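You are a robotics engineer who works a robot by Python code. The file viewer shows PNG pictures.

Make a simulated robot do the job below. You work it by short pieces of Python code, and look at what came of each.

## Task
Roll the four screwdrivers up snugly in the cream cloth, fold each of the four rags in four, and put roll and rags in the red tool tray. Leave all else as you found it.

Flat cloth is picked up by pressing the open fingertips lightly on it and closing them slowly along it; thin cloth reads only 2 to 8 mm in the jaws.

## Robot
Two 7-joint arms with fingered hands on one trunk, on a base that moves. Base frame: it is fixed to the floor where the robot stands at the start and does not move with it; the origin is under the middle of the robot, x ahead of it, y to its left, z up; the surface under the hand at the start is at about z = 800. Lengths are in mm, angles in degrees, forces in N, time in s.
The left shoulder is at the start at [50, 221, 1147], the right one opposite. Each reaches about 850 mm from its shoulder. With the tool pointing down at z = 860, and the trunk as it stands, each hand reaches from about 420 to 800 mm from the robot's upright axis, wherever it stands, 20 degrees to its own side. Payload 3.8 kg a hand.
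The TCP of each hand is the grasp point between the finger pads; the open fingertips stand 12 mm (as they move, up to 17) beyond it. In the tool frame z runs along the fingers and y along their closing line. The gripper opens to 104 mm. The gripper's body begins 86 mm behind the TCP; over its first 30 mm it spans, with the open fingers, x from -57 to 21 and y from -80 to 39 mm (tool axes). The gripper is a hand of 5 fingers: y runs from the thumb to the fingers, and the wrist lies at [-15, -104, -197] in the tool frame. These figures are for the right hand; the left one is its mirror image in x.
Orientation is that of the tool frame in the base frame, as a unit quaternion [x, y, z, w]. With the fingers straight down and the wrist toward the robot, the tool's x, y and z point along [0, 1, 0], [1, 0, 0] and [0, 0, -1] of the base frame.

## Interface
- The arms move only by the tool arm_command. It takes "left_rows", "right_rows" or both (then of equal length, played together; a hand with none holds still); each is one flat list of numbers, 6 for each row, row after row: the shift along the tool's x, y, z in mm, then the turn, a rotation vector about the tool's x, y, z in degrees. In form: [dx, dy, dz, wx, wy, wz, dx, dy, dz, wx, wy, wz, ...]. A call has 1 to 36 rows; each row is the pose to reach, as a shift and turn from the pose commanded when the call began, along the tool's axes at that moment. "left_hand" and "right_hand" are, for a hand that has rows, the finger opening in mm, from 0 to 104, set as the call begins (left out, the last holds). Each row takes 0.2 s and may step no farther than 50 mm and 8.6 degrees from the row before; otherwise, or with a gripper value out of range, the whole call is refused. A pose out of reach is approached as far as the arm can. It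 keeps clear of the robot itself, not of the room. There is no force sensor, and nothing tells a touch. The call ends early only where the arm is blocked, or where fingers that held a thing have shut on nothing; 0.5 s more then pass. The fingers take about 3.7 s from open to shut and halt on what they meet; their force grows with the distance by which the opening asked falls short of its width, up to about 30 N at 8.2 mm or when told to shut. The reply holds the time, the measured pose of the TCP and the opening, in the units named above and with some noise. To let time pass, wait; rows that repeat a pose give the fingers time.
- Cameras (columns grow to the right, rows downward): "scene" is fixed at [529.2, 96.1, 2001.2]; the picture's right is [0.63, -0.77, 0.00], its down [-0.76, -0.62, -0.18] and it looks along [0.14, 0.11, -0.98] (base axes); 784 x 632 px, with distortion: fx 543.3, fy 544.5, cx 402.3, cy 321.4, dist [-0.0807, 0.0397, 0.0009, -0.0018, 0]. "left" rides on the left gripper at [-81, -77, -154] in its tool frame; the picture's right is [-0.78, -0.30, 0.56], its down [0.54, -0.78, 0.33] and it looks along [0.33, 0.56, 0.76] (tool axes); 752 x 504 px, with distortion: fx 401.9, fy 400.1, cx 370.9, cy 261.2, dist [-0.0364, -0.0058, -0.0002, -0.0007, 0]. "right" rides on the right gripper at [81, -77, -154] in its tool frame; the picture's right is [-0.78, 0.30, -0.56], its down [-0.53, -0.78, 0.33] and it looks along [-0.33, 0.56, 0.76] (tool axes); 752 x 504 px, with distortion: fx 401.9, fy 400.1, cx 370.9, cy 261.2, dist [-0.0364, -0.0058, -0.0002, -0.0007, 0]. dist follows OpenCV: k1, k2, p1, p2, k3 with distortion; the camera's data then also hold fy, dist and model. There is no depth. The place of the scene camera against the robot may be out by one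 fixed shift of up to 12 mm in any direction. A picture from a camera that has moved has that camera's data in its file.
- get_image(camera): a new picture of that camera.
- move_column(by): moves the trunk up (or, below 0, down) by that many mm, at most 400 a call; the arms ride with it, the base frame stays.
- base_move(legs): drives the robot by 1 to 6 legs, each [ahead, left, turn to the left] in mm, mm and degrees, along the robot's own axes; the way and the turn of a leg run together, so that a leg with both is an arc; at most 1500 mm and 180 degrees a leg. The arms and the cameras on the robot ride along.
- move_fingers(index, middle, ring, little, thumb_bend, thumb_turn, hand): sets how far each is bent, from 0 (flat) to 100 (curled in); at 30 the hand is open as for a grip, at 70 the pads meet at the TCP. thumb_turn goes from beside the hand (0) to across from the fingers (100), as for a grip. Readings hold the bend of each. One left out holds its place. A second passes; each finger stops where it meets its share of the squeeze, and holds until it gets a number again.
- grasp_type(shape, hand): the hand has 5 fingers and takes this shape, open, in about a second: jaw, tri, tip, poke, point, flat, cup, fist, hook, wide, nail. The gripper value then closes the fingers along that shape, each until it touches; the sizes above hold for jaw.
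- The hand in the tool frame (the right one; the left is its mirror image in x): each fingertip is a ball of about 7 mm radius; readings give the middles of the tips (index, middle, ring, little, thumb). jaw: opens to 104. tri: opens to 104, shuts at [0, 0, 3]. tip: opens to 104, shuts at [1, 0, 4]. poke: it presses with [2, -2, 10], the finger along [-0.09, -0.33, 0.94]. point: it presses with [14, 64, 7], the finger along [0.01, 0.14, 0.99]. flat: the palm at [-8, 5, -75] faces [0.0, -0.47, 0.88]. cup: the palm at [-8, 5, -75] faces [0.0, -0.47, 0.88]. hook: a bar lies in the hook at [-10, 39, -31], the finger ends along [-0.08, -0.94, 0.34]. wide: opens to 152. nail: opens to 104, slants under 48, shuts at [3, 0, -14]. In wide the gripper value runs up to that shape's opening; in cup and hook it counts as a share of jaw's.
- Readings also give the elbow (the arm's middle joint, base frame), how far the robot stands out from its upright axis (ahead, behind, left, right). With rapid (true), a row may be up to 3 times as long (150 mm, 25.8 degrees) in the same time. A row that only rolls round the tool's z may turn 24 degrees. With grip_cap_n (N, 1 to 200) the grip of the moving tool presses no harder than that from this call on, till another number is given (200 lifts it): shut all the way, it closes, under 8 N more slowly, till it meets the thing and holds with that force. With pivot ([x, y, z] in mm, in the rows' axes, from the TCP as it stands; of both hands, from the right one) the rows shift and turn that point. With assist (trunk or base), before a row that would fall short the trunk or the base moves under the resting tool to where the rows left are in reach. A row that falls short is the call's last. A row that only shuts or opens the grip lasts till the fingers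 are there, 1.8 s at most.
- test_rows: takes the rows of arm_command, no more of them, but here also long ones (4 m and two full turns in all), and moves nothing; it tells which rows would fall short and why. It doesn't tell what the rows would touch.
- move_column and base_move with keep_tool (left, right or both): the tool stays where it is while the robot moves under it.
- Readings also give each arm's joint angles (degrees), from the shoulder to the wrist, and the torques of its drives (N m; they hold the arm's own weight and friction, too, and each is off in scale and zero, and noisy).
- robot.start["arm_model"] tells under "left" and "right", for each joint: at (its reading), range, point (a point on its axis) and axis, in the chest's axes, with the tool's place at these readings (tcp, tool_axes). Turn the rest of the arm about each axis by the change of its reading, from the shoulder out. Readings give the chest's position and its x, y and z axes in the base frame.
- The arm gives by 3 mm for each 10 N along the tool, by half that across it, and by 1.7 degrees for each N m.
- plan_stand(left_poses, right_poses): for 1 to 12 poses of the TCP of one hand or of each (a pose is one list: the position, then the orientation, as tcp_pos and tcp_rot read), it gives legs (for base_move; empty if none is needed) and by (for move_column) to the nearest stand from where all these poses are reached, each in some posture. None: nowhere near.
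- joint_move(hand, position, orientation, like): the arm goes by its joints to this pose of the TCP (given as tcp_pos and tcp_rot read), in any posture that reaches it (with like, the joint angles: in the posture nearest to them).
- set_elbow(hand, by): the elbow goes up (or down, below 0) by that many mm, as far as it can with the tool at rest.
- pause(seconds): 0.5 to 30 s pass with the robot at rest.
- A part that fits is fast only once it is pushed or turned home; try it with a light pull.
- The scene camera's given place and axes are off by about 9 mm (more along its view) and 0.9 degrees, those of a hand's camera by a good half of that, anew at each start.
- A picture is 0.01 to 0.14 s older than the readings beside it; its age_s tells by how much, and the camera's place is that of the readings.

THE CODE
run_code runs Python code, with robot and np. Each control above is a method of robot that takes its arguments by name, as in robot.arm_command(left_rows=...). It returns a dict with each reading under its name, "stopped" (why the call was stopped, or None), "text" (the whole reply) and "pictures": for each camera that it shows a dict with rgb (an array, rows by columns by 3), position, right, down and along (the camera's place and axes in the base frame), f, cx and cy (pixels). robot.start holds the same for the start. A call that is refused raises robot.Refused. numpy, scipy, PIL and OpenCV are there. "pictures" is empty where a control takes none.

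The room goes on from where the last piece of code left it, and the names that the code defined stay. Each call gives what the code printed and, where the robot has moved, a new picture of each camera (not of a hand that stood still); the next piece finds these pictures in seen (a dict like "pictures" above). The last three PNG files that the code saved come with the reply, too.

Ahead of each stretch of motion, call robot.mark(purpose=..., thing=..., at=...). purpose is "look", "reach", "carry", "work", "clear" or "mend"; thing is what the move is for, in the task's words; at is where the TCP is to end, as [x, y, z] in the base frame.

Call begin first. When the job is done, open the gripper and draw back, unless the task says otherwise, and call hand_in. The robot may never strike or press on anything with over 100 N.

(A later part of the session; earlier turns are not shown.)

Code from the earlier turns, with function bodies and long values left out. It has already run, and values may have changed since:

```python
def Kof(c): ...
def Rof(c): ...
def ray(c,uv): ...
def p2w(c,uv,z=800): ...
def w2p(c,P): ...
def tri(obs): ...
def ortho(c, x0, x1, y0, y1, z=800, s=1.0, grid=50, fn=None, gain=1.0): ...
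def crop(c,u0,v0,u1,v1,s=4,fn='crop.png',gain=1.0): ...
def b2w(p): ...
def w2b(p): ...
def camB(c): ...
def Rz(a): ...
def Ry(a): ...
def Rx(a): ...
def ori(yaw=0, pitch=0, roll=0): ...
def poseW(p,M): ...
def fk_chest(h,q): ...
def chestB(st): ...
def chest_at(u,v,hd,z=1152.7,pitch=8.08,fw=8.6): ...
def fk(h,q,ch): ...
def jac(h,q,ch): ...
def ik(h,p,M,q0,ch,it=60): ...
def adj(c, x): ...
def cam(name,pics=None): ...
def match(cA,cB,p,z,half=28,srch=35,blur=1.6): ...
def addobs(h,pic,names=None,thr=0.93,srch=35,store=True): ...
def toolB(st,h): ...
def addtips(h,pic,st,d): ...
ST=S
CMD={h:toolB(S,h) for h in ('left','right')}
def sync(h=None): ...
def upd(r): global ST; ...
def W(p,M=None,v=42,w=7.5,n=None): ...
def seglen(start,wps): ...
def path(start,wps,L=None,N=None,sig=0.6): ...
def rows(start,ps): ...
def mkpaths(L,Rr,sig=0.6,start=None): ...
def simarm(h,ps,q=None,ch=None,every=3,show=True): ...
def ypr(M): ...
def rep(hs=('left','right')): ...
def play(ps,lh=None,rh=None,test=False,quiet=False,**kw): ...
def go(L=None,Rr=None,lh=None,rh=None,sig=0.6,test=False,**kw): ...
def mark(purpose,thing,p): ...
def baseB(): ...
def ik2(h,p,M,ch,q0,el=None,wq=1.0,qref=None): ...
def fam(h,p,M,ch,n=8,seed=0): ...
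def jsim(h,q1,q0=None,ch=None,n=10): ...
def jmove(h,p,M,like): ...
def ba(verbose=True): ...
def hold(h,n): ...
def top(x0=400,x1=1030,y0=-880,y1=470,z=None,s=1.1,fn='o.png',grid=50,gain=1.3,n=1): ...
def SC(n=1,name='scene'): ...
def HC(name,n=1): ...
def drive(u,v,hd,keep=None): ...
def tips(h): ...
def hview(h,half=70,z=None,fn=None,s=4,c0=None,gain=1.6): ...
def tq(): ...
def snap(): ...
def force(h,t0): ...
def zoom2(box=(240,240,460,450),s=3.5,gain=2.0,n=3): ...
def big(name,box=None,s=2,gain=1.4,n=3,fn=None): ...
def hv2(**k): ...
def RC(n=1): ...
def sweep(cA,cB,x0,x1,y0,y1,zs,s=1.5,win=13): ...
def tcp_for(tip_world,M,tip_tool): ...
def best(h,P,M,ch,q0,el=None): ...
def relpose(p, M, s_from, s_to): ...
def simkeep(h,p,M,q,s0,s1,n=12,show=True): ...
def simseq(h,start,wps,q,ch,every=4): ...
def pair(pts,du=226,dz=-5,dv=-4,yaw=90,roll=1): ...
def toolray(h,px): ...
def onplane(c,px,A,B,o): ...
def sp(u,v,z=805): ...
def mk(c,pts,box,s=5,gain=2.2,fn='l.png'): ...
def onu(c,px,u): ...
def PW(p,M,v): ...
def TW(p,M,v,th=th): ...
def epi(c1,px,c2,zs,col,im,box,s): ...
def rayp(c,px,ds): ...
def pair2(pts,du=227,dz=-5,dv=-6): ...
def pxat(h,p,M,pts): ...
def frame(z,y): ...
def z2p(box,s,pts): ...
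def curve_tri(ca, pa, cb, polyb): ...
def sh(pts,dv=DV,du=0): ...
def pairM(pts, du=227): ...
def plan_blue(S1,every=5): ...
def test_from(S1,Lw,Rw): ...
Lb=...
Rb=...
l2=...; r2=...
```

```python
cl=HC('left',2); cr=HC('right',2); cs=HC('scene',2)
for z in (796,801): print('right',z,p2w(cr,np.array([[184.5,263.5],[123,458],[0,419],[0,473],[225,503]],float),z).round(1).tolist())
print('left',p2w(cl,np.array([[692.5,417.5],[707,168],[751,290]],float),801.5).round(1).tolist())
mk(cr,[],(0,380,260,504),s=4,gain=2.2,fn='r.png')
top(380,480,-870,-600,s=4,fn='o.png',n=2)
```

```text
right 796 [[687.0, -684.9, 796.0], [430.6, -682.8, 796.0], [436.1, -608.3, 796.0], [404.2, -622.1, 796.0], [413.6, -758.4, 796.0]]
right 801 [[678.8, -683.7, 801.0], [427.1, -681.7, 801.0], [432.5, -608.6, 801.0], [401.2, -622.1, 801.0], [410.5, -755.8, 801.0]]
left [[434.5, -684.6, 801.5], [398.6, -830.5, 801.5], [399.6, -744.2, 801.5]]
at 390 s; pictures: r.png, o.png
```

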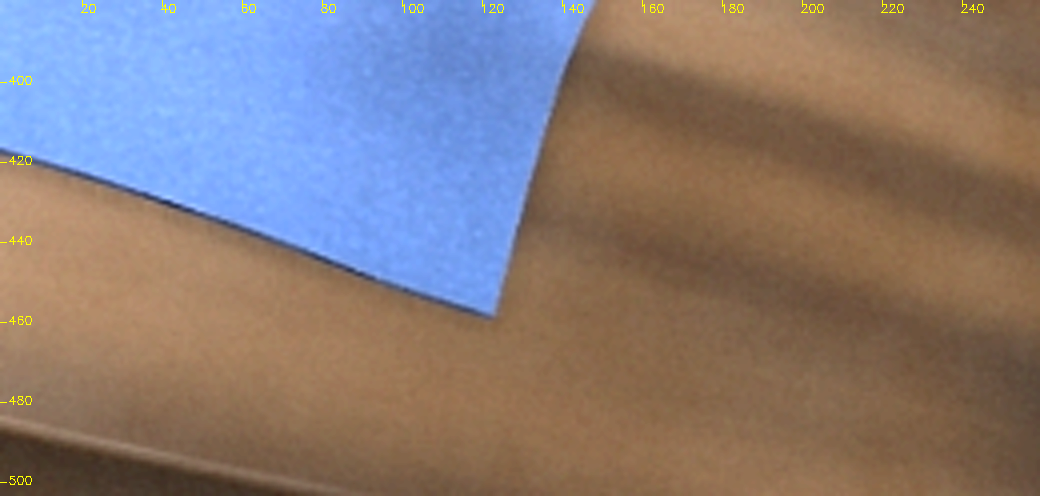

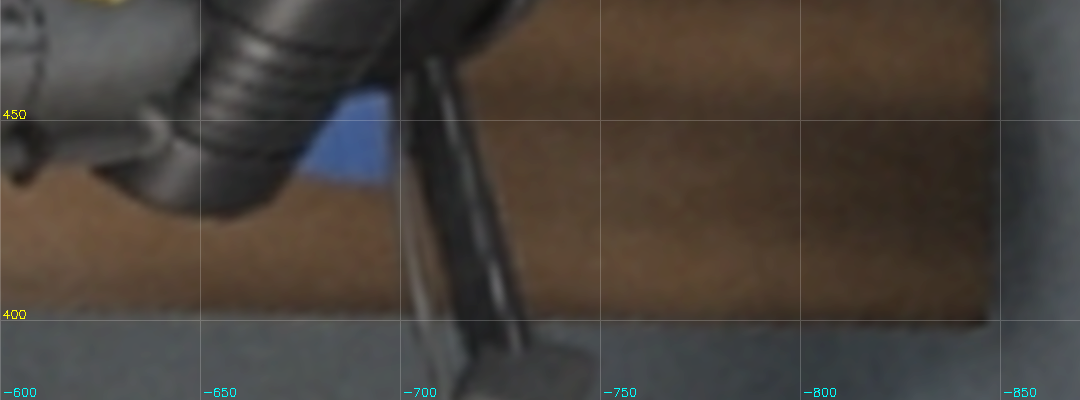

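```python
tl=np.array([0.5,-32.5,2.5]); tr=np.array([-0.5,-32.5,2.5])
Ml=ori(-30,42,0); Mr=ori(-10,42,0)
L=[TW((490,-490,870),ori(-38,36,0),45,tl),TW((482,-455,828),Ml,25,tl),TW((482,-455,815),Ml,10,tl)]
Rr=[TW((440,-675,885),ori(-10,40,0),45,tr),TW((479,-654,823),Mr,25,tr),TW((479,-654,809.5),Mr,10,tr)]
ps=mkpaths(L,Rr); txt=robot.test_rows(**{h+'_rows':rows(CMD[h],ps[h]) for h in ps})['text']; print(txt.split('\n')[0])
if 'every row' in txt:
    mark('reach','blue rag',L[-1]['p'])
    go(L,Rr,lh=50,rh=50)
    t0=snap(); print(tips('left')[4],tips('right')[4])
    go([TW((482,-455,807.5),Ml,4,tl)],[TW((479,-654,802),Mr,4,tr)],sig=0)
    print(tips('left')[4],tips('right')[4],force('left',t0),force('right',t0))
```

```text
every row is in reach
left p [ 501.  -466.7  838.7] dev [-0.3 -0.   0.1] ypr [-30.2  41.9  -0.1] w 49.8 elb [ 462.  -85. 1060.] q [  80.   37. -115.  116.  -20.  -87.  113.]
right p [ 501.4 -657.6  832.7] dev [ 0.2 -0.2 -0.4] ypr [-10.4  42.    0.2] w 49.0 elb [ -35. -600.  894.] q [ 23.  25. -29.  96.   9. -19.  20.]
t 392.3 base [  19.2 -242.4] -32.7 chest [  29.3 -249.5 1154.3] stopped None
[ 481.8 -455.3  815.8] [ 478.8 -653.6  808.4]
left p [ 500.7 -466.5  832.1] dev [-0.5  0.2  1. ] ypr [-30.2  41.9  -0.1] w 49.8 elb [ 460.  -85. 1057.] q [  79.   36. -115.  115.  -21.  -87.  114.]
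right p [ 500.9 -657.2  826.4] dev [-0.3  0.2  0.8] ypr [-10.4  42.    0.2] w 48.5 elb [ -35. -598.  893.] q [ 23.  24. -29.  95.   9. -18.  20.]
t 393.2 base [  19.1 -242.3] -32.7 chest [  28.7 -249.5 1154.4] stopped None
[ 481.6 -455.1  809.2] [ 479.  -652.9  802.8] [ 0.1 -0.2 -0. ] [ 0.4 -0.2  2.4]
at 393 s; pictures: scene, right, left
```

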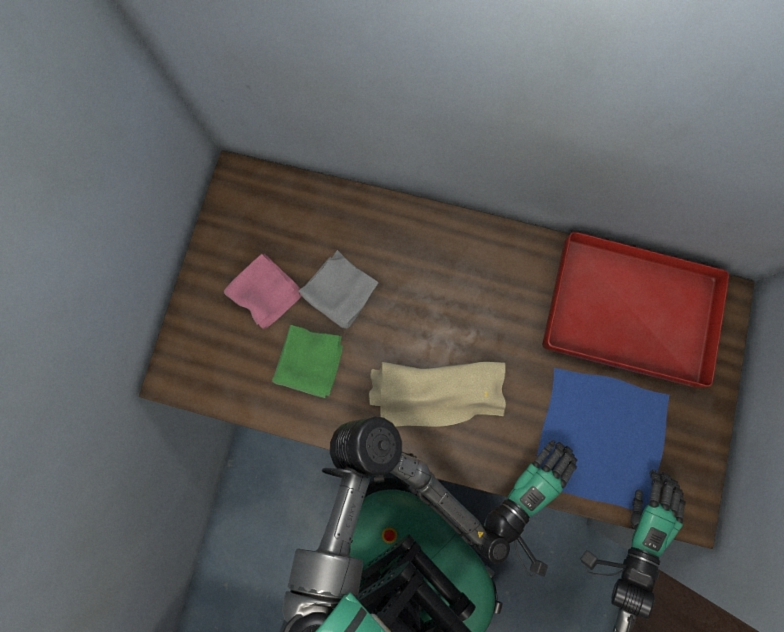

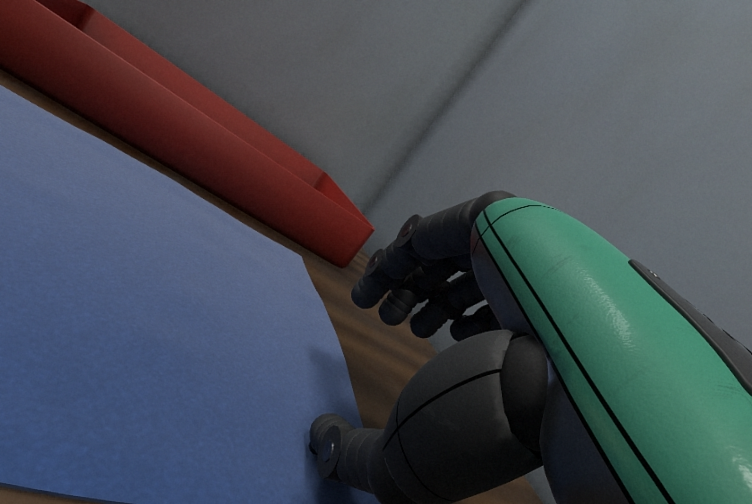

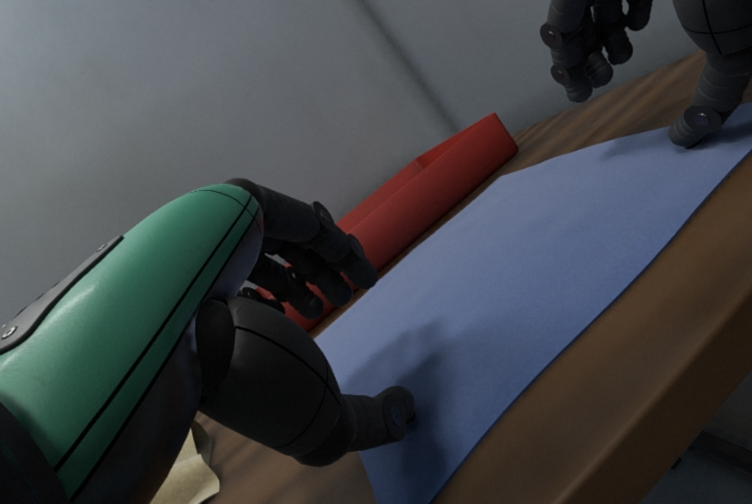

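```python
go([TW((482,-455,803.8),Ml,4,tl)],[TW((479,-654,801),Mr,4,tr)],sig=0,quiet=True)
print(tips('left')[4],tips('right')[4],force('left',t0),force('right',t0))
```

```text
[ 482.1 -455.4  806.4] [ 479.6 -652.4  803.4] [ 0.3 -0.3  2.3] [ 1.  -0.6  3.2]
at 394 s; pictures: scene
```

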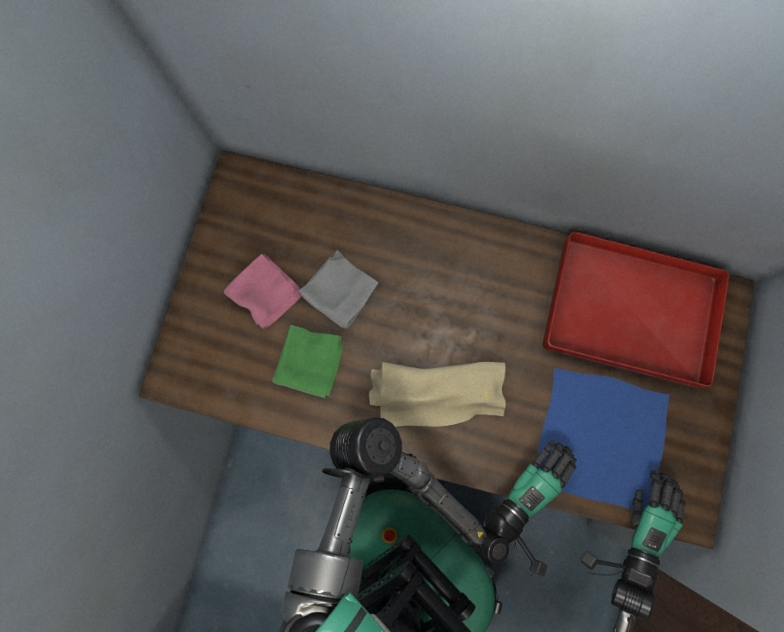

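```python
L=[TW((476,-452,803),Ml,8,tl),TW((423,-425,803),Ml,13,tl)]; Rr=[TW((473,-651,800.7),Mr,8,tr),TW((420,-624,800.7),Mr,13,tr)]
mark('work','blue rag',L[-1]['p'])
go(L,Rr)
print(tips('left')[4],tips('right')[4],force('left',t0),force('right',t0))
top(340,760,-760,-320,s=2.2,fn='o.png',n=2)
```

```text
left p [ 442.1 -437.3  830.5] dev [-0.2 -0.7  3.9] ypr [-30.1  42.1  -0.2] w 49.8 elb [ 457.  -84. 1043.] q [  77.   36. -118.  124.  -25.  -98.  114.]
right p [ 441.7 -627.5  827.3] dev [-0.6 -0.1  3. ] ypr [-10.3  42.2   0.2] w 50.0 elb [ -94. -576.  883.] q [  9.  26. -24. 109.   5. -20.  21.]
t 395.8 base [  19.2 -242.4] -32.7 chest [  28.5 -249.2 1153.8] stopped None
[ 423.8 -426.9  807.3] [ 420.7 -623.6  803.4] [ 5.4 -3.1  6.2] [ 6.1 -2.4  5.3]
at 396 s; pictures: scene, right, left, o.png
```

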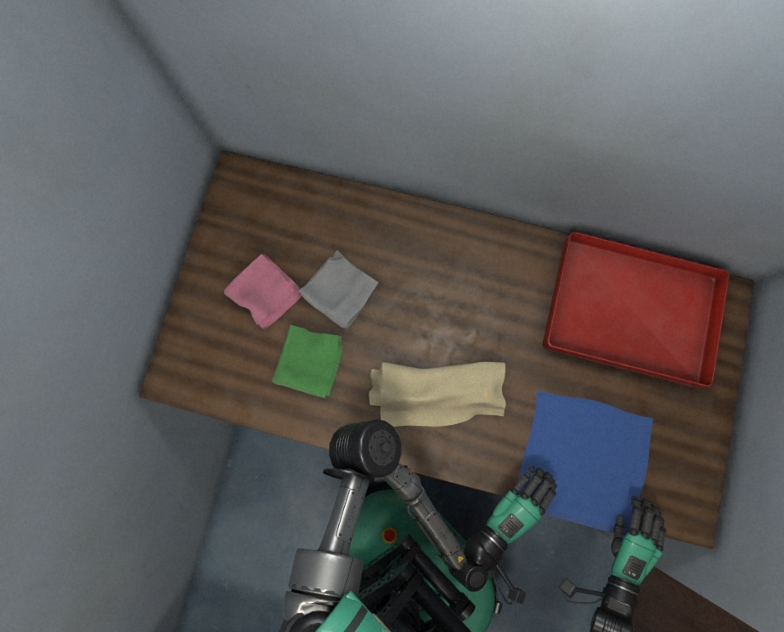

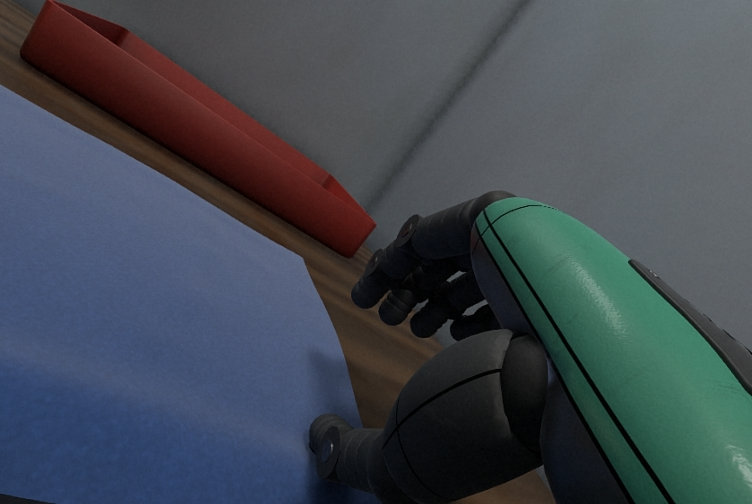

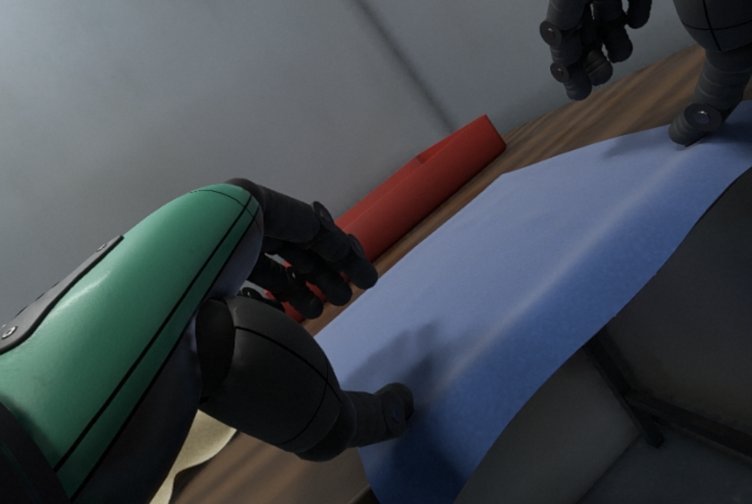

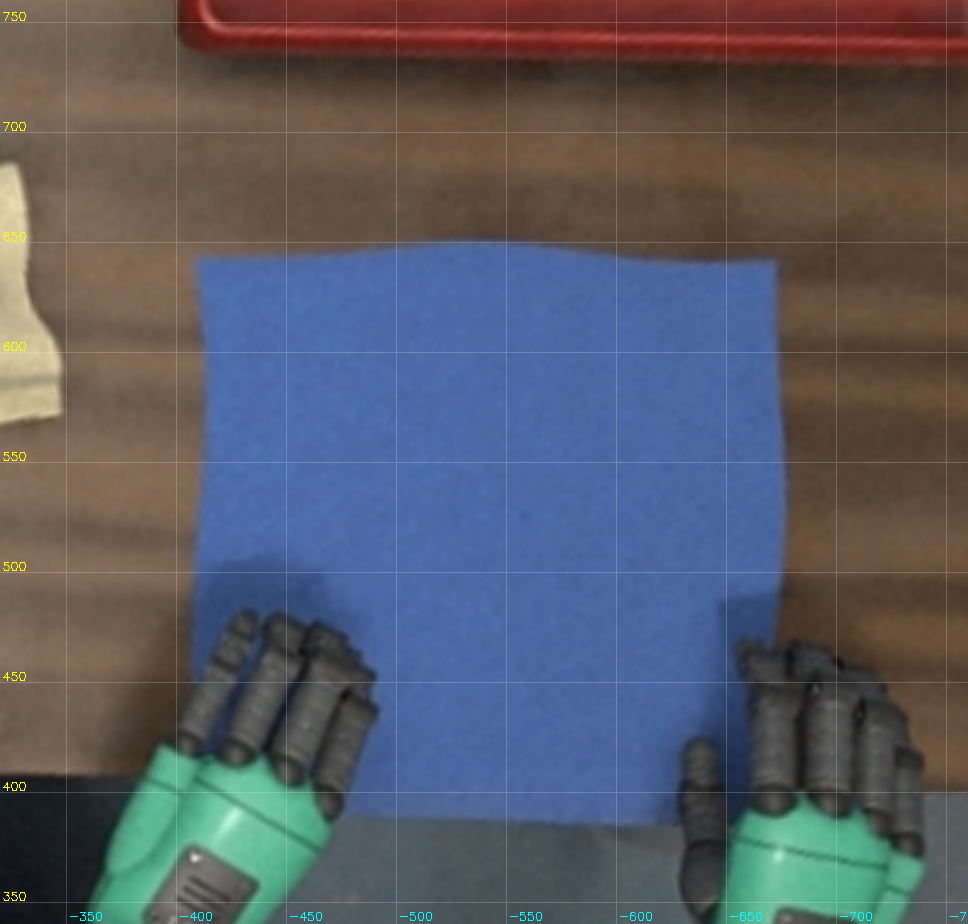

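```python
Ml2=ori(-30,55,0); Mr2=ori(-10,55,0)
L=[TW((418,-422,818),Ml,12,tl),TW((372,-405,814),ori(-30,48,0),22,tl),TW((364,-400,788),Ml2,18,tl),TW((369,-402,770),Ml2,12,tl)]
Rr=[TW((415,-626,815),Mr,12,tr),TW((368,-636,811),ori(-10,48,0),22,tr),TW((360,-638,785),Mr2,18,tr),TW((365,-638,767),Mr2,12,tr)]
ps=mkpaths(L,Rr); txt=robot.test_rows(**{h+'_rows':rows(CMD[h],ps[h]) for h in ps})['text']; print(txt.split('\n')[0])
simarm('left',ps['left'])
if 'every row' in txt:
    mark('reach','blue rag corners',L[-1]['p'])
    go(L,Rr)
    cl=HC('left',2); cr=HC('right',2); cs=HC('scene',2)
    mk(cl,[],(250,200,600,480),s=3,gain=2.4,fn='l.png'); mk(cr,[],(150,200,500,480),s=3,gain=2.4,fn='r.png')
    top(340,500,-720,-340,s=3,fn='o.png',n=2)
```

```text
every row is in reach
left 0 [ 439.9 -435.4  832.5] q [  77.   36. -118.  124.  -25.  -98.  113.] err 0.0 0.0 elb [ 455.  -84. 1043.] wr [ 266. -318.  909.]
left 3 [ 396.8 -418.2  838.4] q [  73.   32. -123.  127.  -34. -110.  113.] err 0.0 0.0 elb [ 447.  -99. 1024.] wr [ 217. -297.  895.]
left 6 [ 381.4 -410.1  804.4] q [  60.   30. -122.  117.  -50. -110.  112.] err 0.0 0.0 elb [418. -88. 975.] wr [ 197. -286.  832.]
left 7 [ 383.1 -410.7  798.1] q [  60.   30. -122.  116.  -50. -110.  113.] err 0.1 0.0 elb [416. -89. 973.] wr [ 199. -287.  826.]
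left p [ 382.7 -411.   798.9] dev [-0.4 -0.2  0.8] ypr [-30.1  54.9   0.2] w 51.2 elb [402. -63. 955.] q [  53.   33. -114.  116.  -56. -105.  108.]
right p [ 381.6 -639.9  794.6] dev [ 0.1  0.5 -0.5] ypr [-10.3  55.    0.4] w 50.5 elb [-153. -536.  882.] q [ -6.  25. -15. 106.   1.   8.  19.]
t 397.9 base [  19.2 -242.4] -32.7 chest [  29.4 -249.9 1153.4] stopped None
at 399 s; pictures: scene, right, left, l.png, r.png, o.png
```

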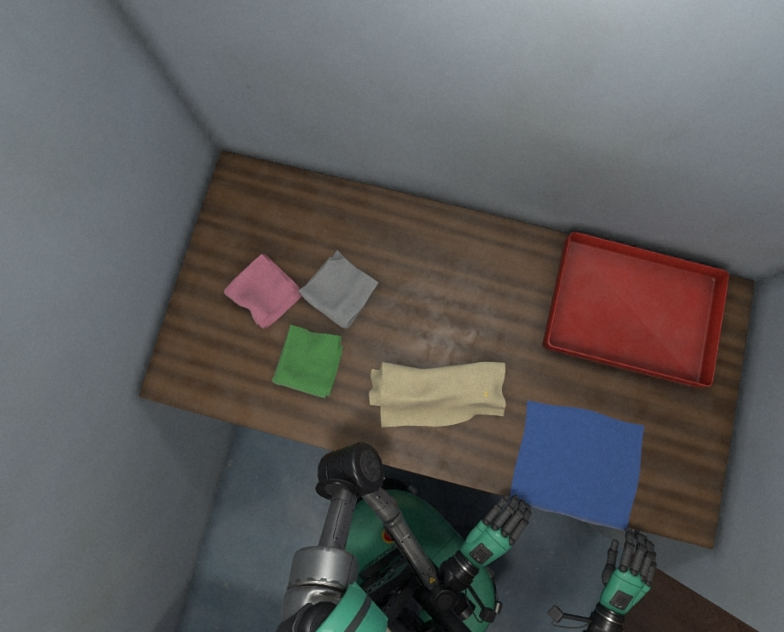

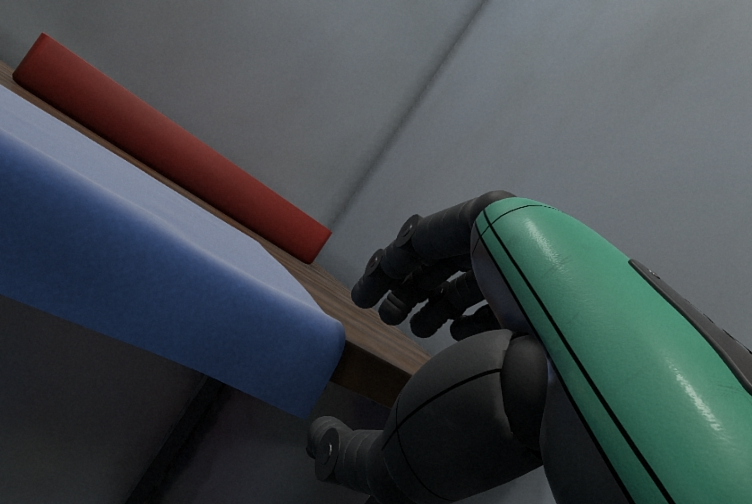

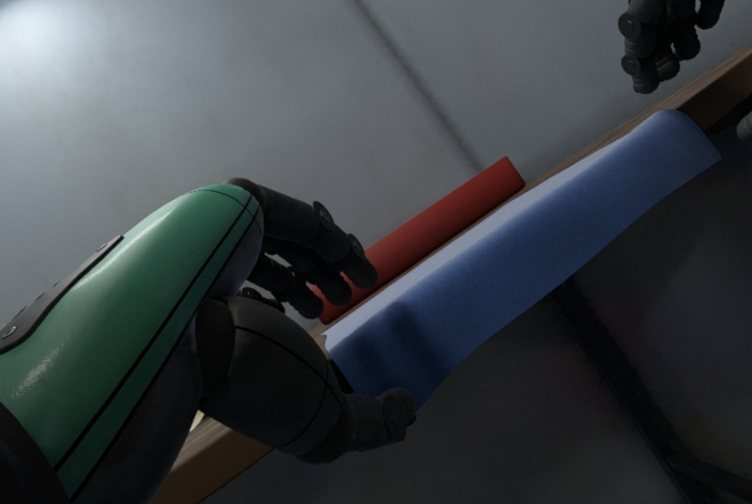

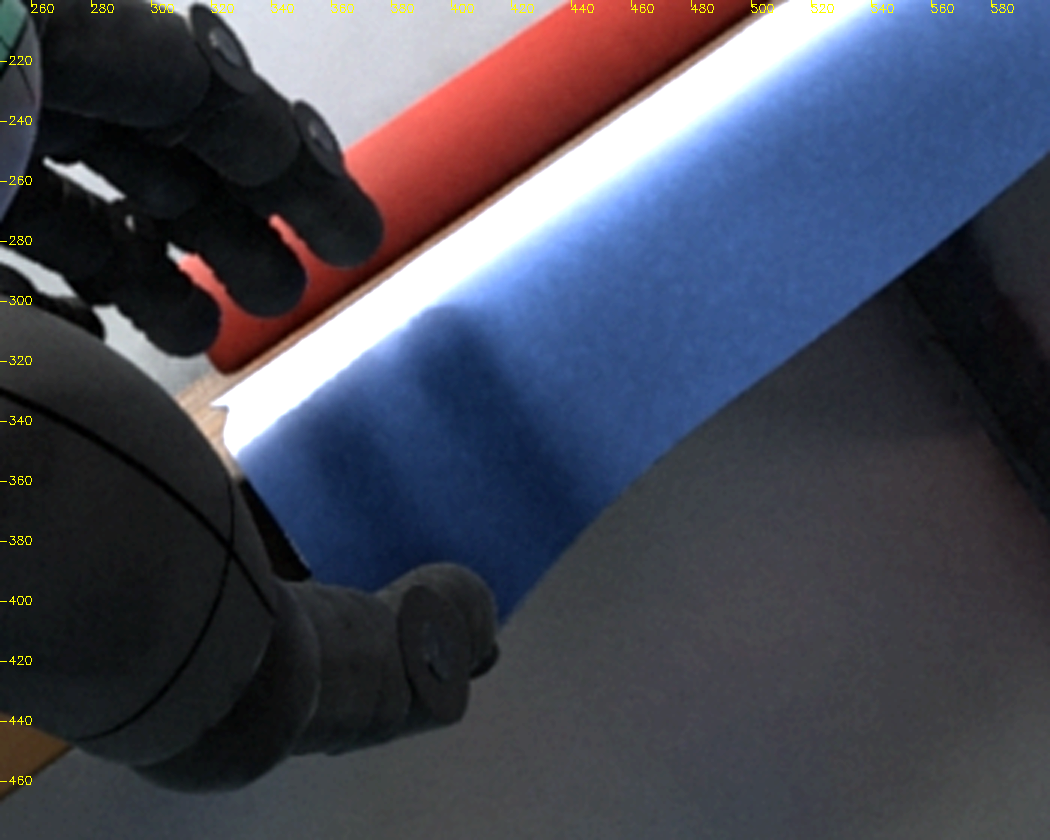

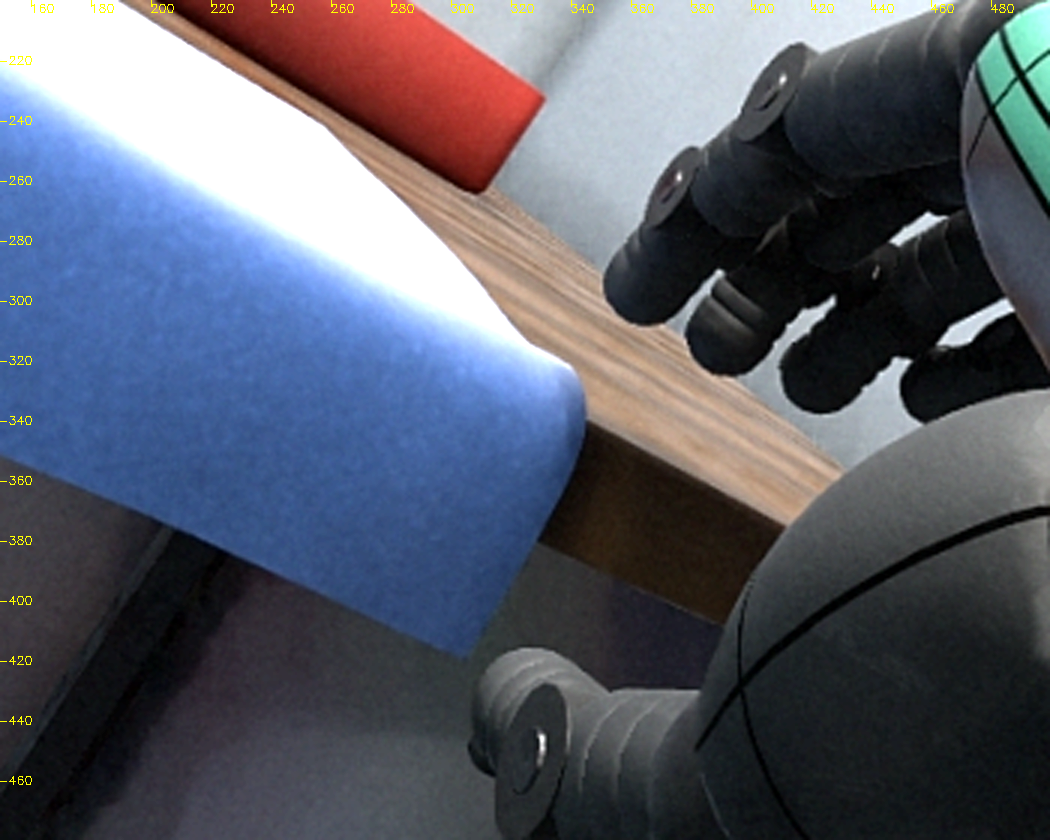

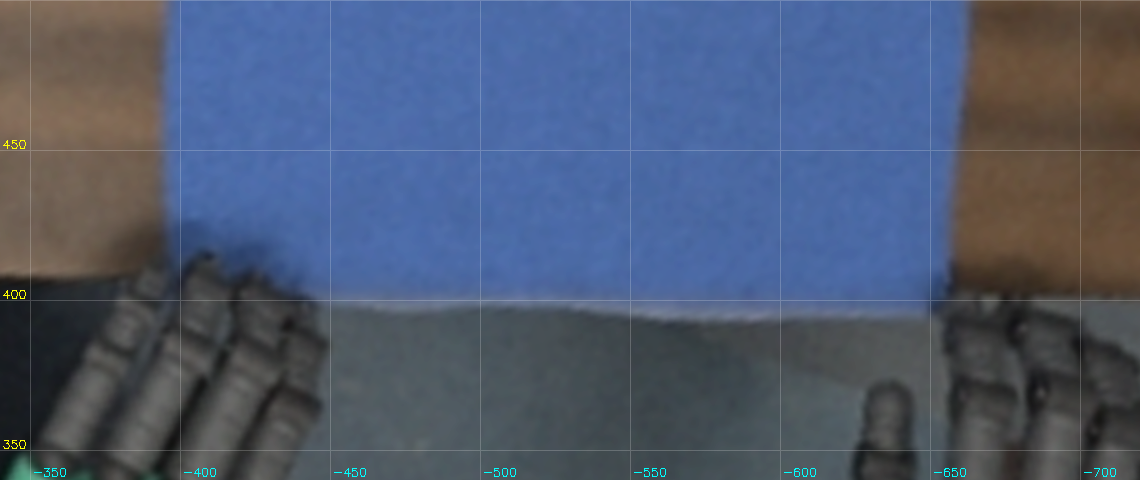

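```python
A,e=tri([(cr,np.array([303.5,418.])),(cl,np.array([721,157.]))]); print('R corner',A,e)
for u in (392,396,400): print(u,'R corner',onu(cr,(303.5,418),u),'R side',onu(cr,(329,380),u),'R hem',onu(cr,(250,394),u),'| L side',onu(cl,(353,391),u),'L hem',onu(cl,(415,409),u),onu(cl,(450,370),u))
print('bench top edge R',[p2w(cr,np.array(p,float),794.5) for p in [(346,340),(410,375)]])
print('bench under R',[onu(cr,p,400) for p in [(329,380),(388,407)]])
big('left',box=(120,380,330,504),s=4,gain=2.2,fn='l.png')
print('bench top edge L',[p2w(cl,np.array(p,float),797.5) for p in [(226,427),(175,462)]], 'under',[onu(cl,p,405) for p in [(272,451),(200,498)]])
top(340,700,-720,-340,s=2.5,fn='o.png',n=2)
```

```text
R corner [ 379.6 -632.4  761.7] [array([ 0.7, -3.8]), array([2.8, 1.2])]
392 R corner [ 392.  -641.5  754.3] R side [ 392.  -641.5  775.6] R hem [ 392.  -611.7  755.8] | L side [ 392.  -389.5  781.2] L hem [ 392.  -408.6  756.3] [ 392.  -433.6  760.8]
396 R corner [ 396.  -644.3  752.4] R side [ 396.  -644.2  774.3] R hem [ 396.  -613.7  753.9] | L side [ 396.  -389.3  780.3] L hem [ 396.  -408.9  754.8] [ 396.  -434.4  759.5]
400 R corner [ 400.  -647.   750.5] R side [ 400.  -646.9  773. ] R hem [ 400.  -615.6  752.1] | L side [ 400.  -389.2  779.4] L hem [ 400.  -409.1  753.4] [ 400.  -435.1  758.2]
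bench top edge R [array([ 398.7, -641.2,  794.5]), array([ 396.4, -685.6,  794.5])]
bench under R [array([ 400. , -646.9,  773. ]), array([ 400. , -688.6,  772.8])]
bench top edge L [array([ 432. , -321. ,  797.5]), array([ 435.9, -287.7,  797.5])] under [array([ 405. , -340.8,  778.1]), array([ 405. , -301.8,  780.2])]
at 399 s; pictures: l.png, o.png
```

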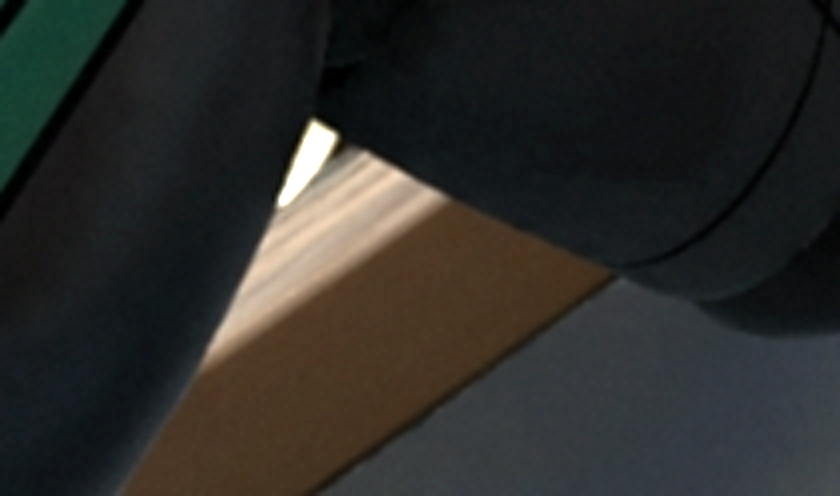

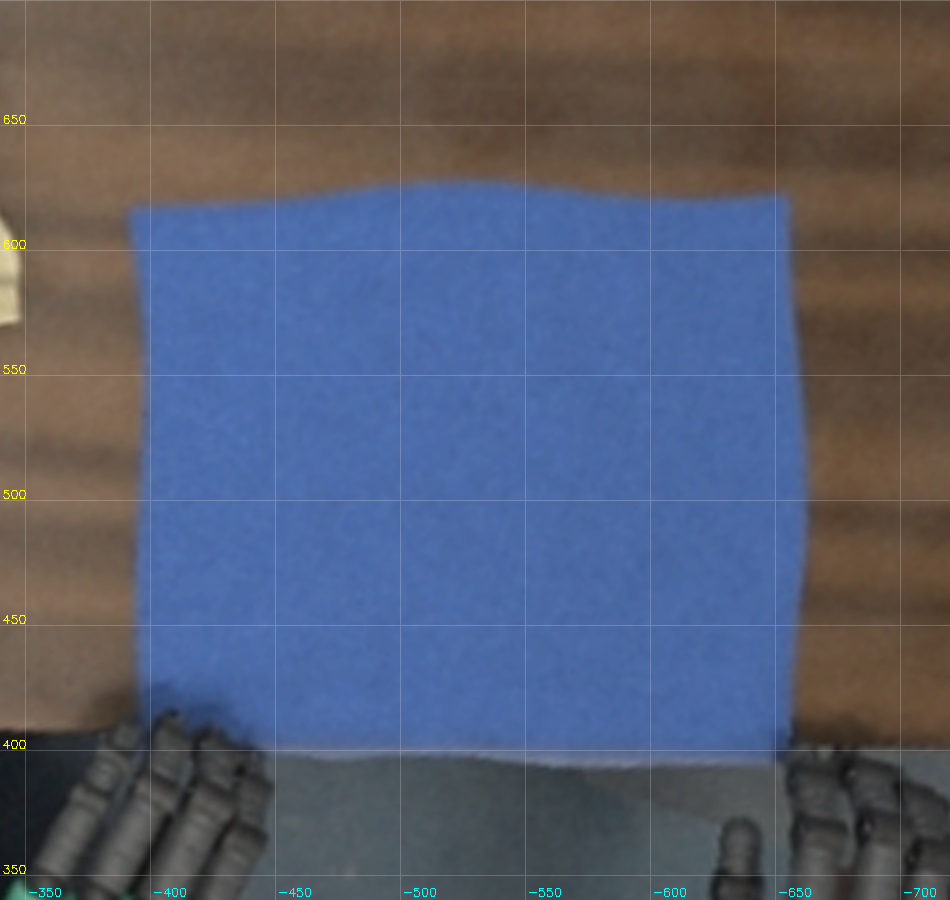

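```python
Mla=ori(-32,38,0); Mra=ori(-12,38,0)
L=[TW((363,-402,800),Ml2,20,tl),TW((385,-408,826),ori(-30,48,0),25,tl),TW((555,-425,826),Mla,45,tl),TW((575,-425,814),Mla,14,tl),TW((575,-425,804),Mla,5,tl)]
Rr=[TW((359,-636,797),Mr2,20,tr),TW((382,-630,823),ori(-10,48,0),25,tr),TW((558,-612,823),Mra,45,tr),TW((578,-612,811),Mra,14,tr),TW((578,-612,801),Mra,5,tr)]
ps=mkpaths(L,Rr); txt=robot.test_rows(**{h+'_rows':rows(CMD[h],ps[h]) for h in ps})['text']; print(txt.split('\n')[0])
if 'every row' in txt:
    mark('mend','blue rag',TW((606,-425,804),Mla,5,tl)['p'])
    go(L,Rr)
    print(tips('left')[4],tips('right')[4])
```

```text
every row is in reach
left p [ 593.9 -438.   828.6] dev [-1.2  0.2  2.6] ypr [-32.   38.1  -0.1] w 49.5 elb [ 438.   -6. 1029.] q [ 63.  50. -90. 109. -23. -62. 102.]
right p [ 600.8 -616.   824.5] dev [-0.9  0.5  1.5] ypr [-11.8  38.    0.1] w 49.2 elb [  72. -555.  903.] q [ 36.   5. -31.  75.   1. -23.  18.]
t 401.7 base [  19.1 -242.3] -32.7 chest [  28.4 -249.3 1153.6] stopped None
[ 574.6 -426.2  807. ] [ 579.5 -610.6  802.7]
at 402 s; pictures: scene, right, left
```

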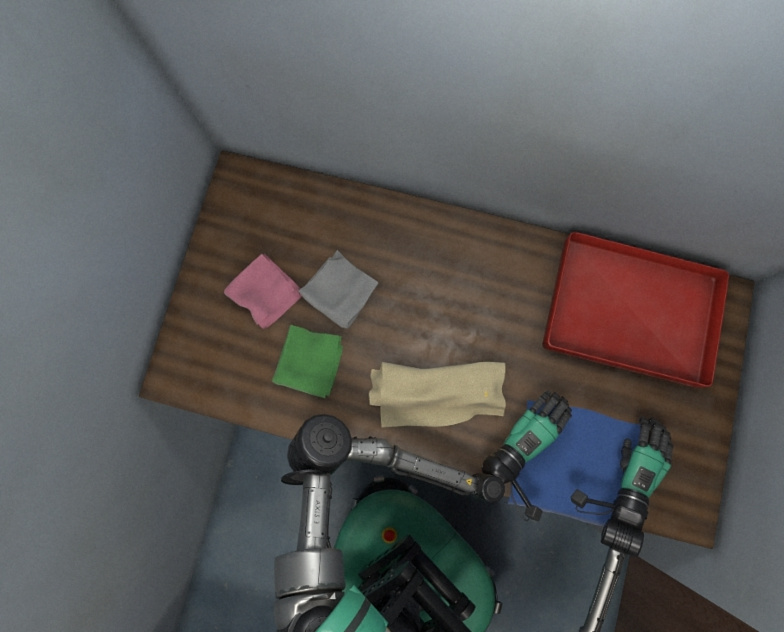

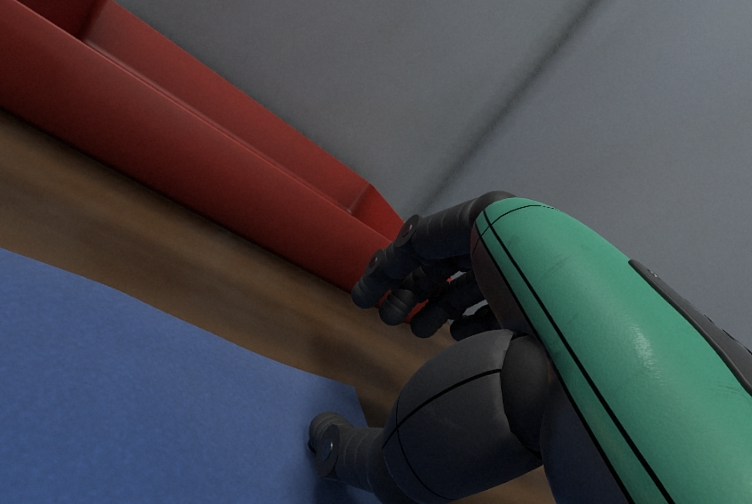

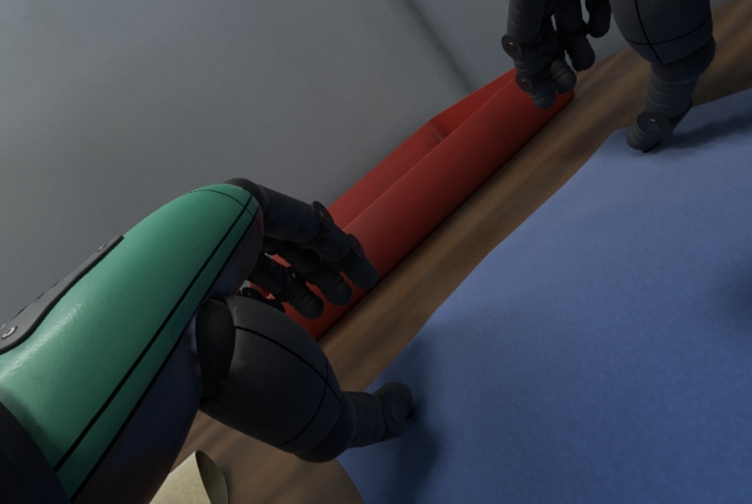

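```python
go([TW((606,-425,804),Mla,10,tl)],[TW((600,-612,801),Mra,10,tr)],quiet=True)
L=[TW((606,-425,812),Mla,8,tl),TW((606,-425,834),Mla,16,tl),TW((560,-422,842),Mla,35,tl),TW((385,-405,836),ori(-30,48,0),45,tl),TW((362,-402,812),Ml2,22,tl),TW((364,-402,772),Ml2,18,tl)]
Rr=[TW((600,-612,809),Mra,8,tr),TW((600,-612,831),Mra,16,tr),TW((555,-615,839),Mra,35,tr),TW((380,-626,833),ori(-10,48,0),45,tr),TW((357,-626,809),Mr2,22,tr),TW((359,-626,769),Mr2,18,tr)]
ps=mkpaths(L,Rr); txt=robot.test_rows(**{h+'_rows':rows(CMD[h],ps[h]) for h in ps})['text']; print(txt.split('\n')[0])
if 'every row' in txt:
    mark('reach','blue rag corners',L[-1]['p'])
    go(L,Rr)
    cl=HC('left',2); cr=HC('right',2); cs=HC('scene',2)
    mk(cl,[],(250,200,600,480),s=3,gain=2.4,fn='l.png'); mk(cr,[],(150,200,500,480),s=3,gain=2.4,fn='r.png')
    top(340,700,-720,-340,s=2.5,fn='o.png',n=2)
```

```text
every row is in reach
left p [ 377.4 -410.8  800.1] dev [-0.7 -0.1  0. ] ypr [-29.6  55.1  -0.2] w 51.0 elb [378. -37. 935.] q [  43.   36. -105.  116.  -64.  -99.  104.]
right p [ 375.  -627.9  796.5] dev [-0.4  0.4 -0.6] ypr [-10.   54.7   0.2] w 50.0 elb [-160. -526.  882.] q [ -8.  24. -15. 108.  -4.   7.  22.]
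t 406.4 base [  19.2 -242.4] -32.7 chest [  28.9 -249.9 1153.7] stopped None
at 406 s; pictures: scene, right, left, l.png, r.png, o.png
```

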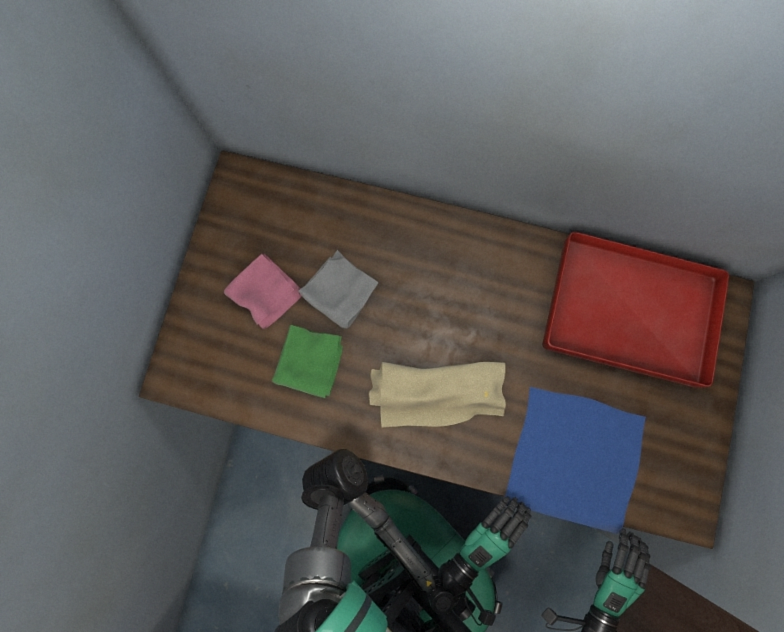

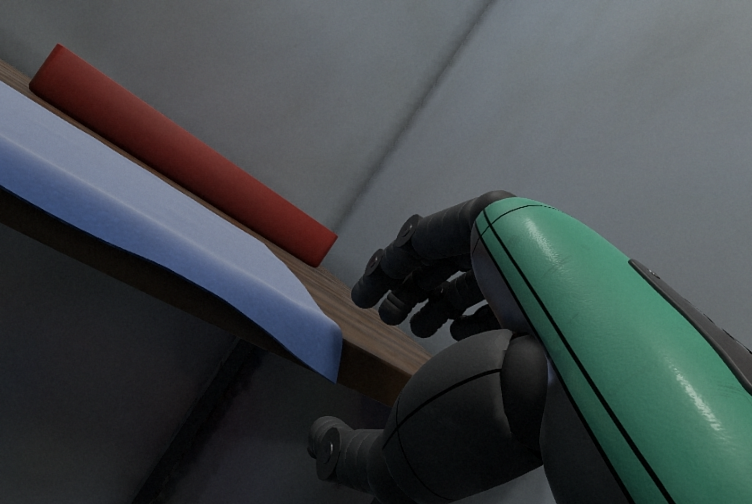

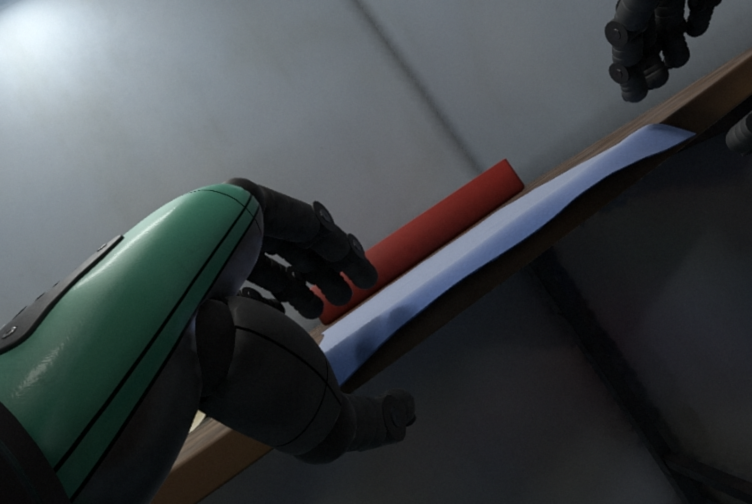

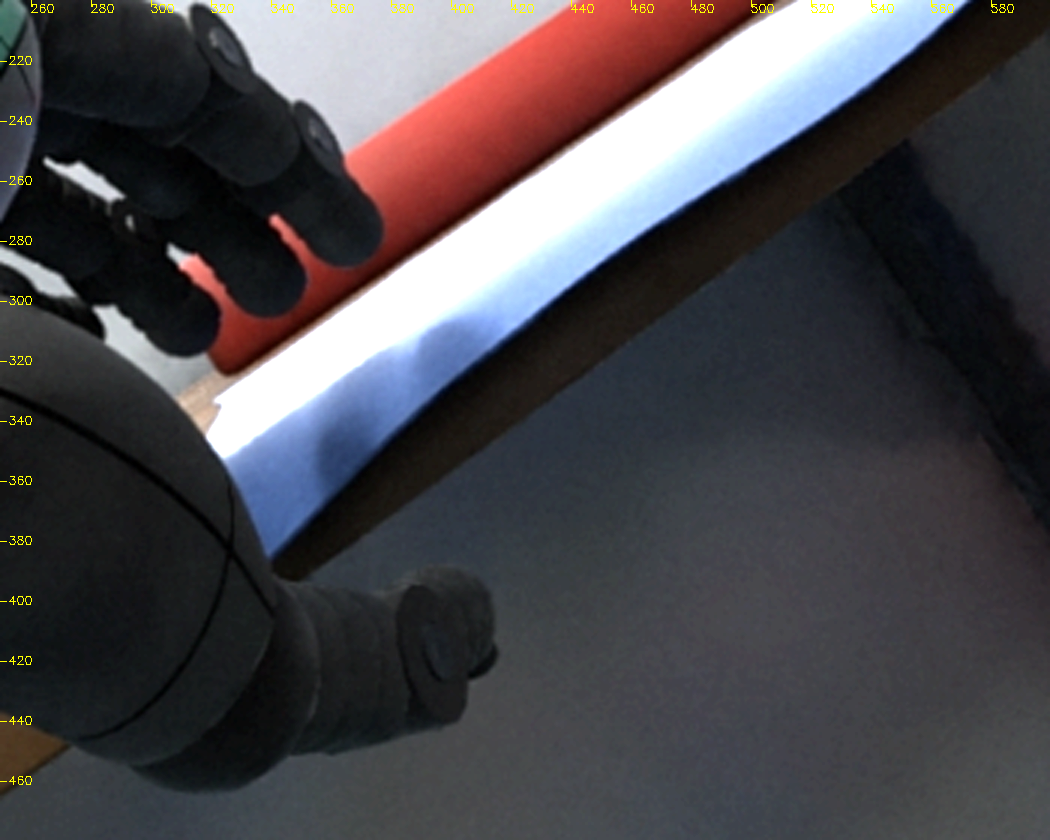

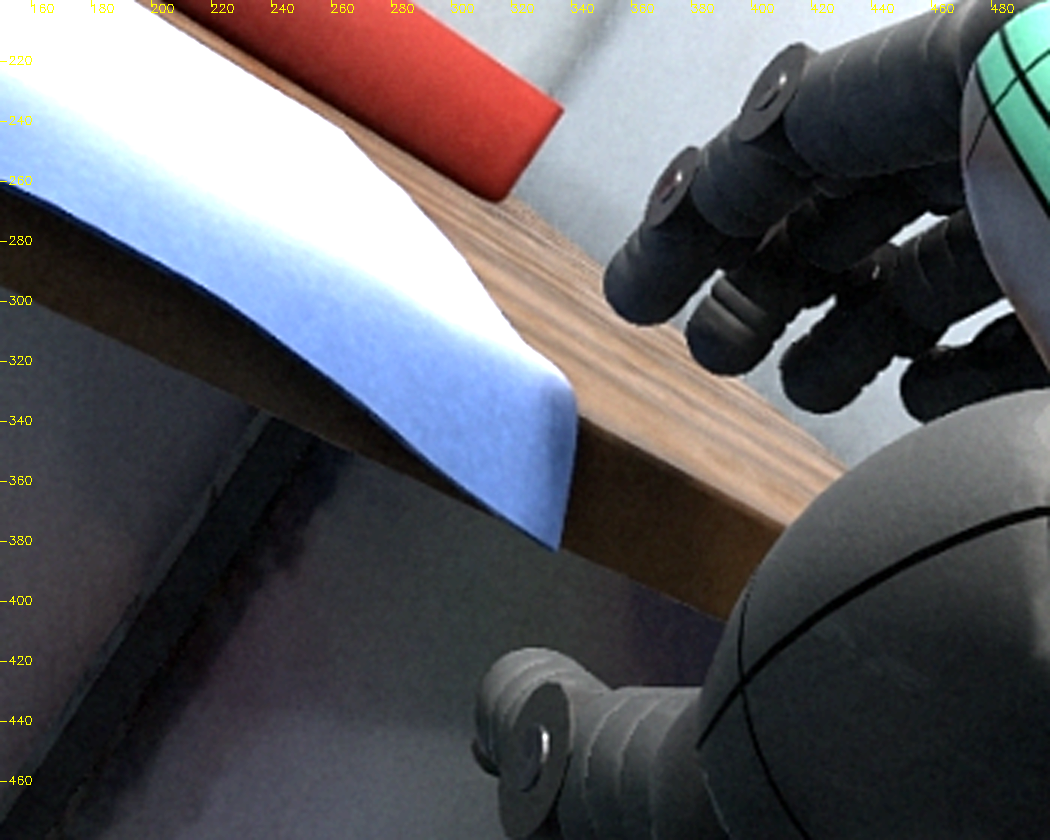

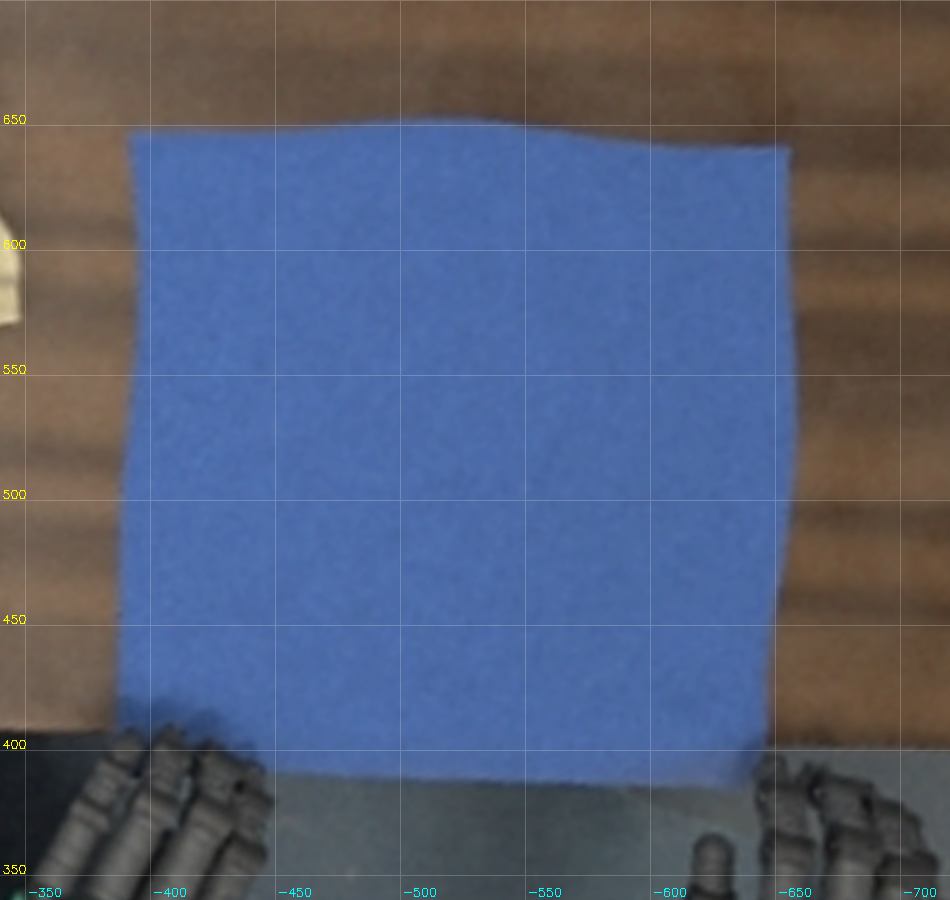

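```python
print('R corner',onu(cr,(334.5,382),381),onu(cr,(334.5,382),385),'L',onu(cl,(340,386),388),onu(cl,(324,352),406))
L=[TW((393,-397,768),Ml2,14,tl)]; Rr=[TW((386,-614,765),Mr2,14,tr)]
mark('reach','blue rag corners',(398,-398,807.5))
go(L,Rr,quiet=True)
pl,pr=CMD['left'][0],CMD['right'][0]; el=np.array([397,-398,807.5]); er=np.array([390,-614.5,804.5]); print(pl,pr)
def seq(p,e,M): return [W(p+(e-p)*f+np.array([0,0,(e-p)[2]*g]),M,n=n) for f,g,n in [(0.05,0.1,1),(0.3,0.35,2),(0.6,0.35,2),(0.9,0.1,2),(1,0,3)]]
go(seq(pl,el,Ml2),seq(pr,er,Mr2),lh=0,rh=0,sig=0,grip_cap_n=25)
cl=HC('left',2); cr=HC('right',2)
mk(cl,[],(250,200,600,480),s=3,gain=2.4,fn='l.png'); mk(cr,[],(150,200,500,480),s=3,gain=2.4,fn='r.png')
top(340,700,-720,-340,s=2.5,fn='o.png',n=2)
```

```text
R corner [ 381.  -629.3  779. ] [ 385.  -632.1  777.7] L [ 388.  -385.7  787.7] [ 406.  -387.8  803.4]
[ 407.1 -405.7  796.1] [ 402.4 -616.4  793.1]
left p [ 396.8 -398.3  808.1] dev [-0.2 -0.3  0.6] ypr [-29.7  55.1  -0.1] w 0.0 elb [388. -21. 949.] q [  44.   40. -105.  119.  -62.  -98.  106.]
right p [ 389.5 -614.3  804.4] dev [-0.5  0.2 -0.1] ypr [-10.   54.6   0.2] w 0.0 elb [-149. -519.  877.] q [ -7.  22. -16. 109.  -4.   4.  20.]
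t 410.0 base [  19.2 -242.4] -32.7 chest [  28.9 -249.8 1153.8] stopped None
at 411 s; pictures: scene, right, left, l.png, r.png, o.png
```

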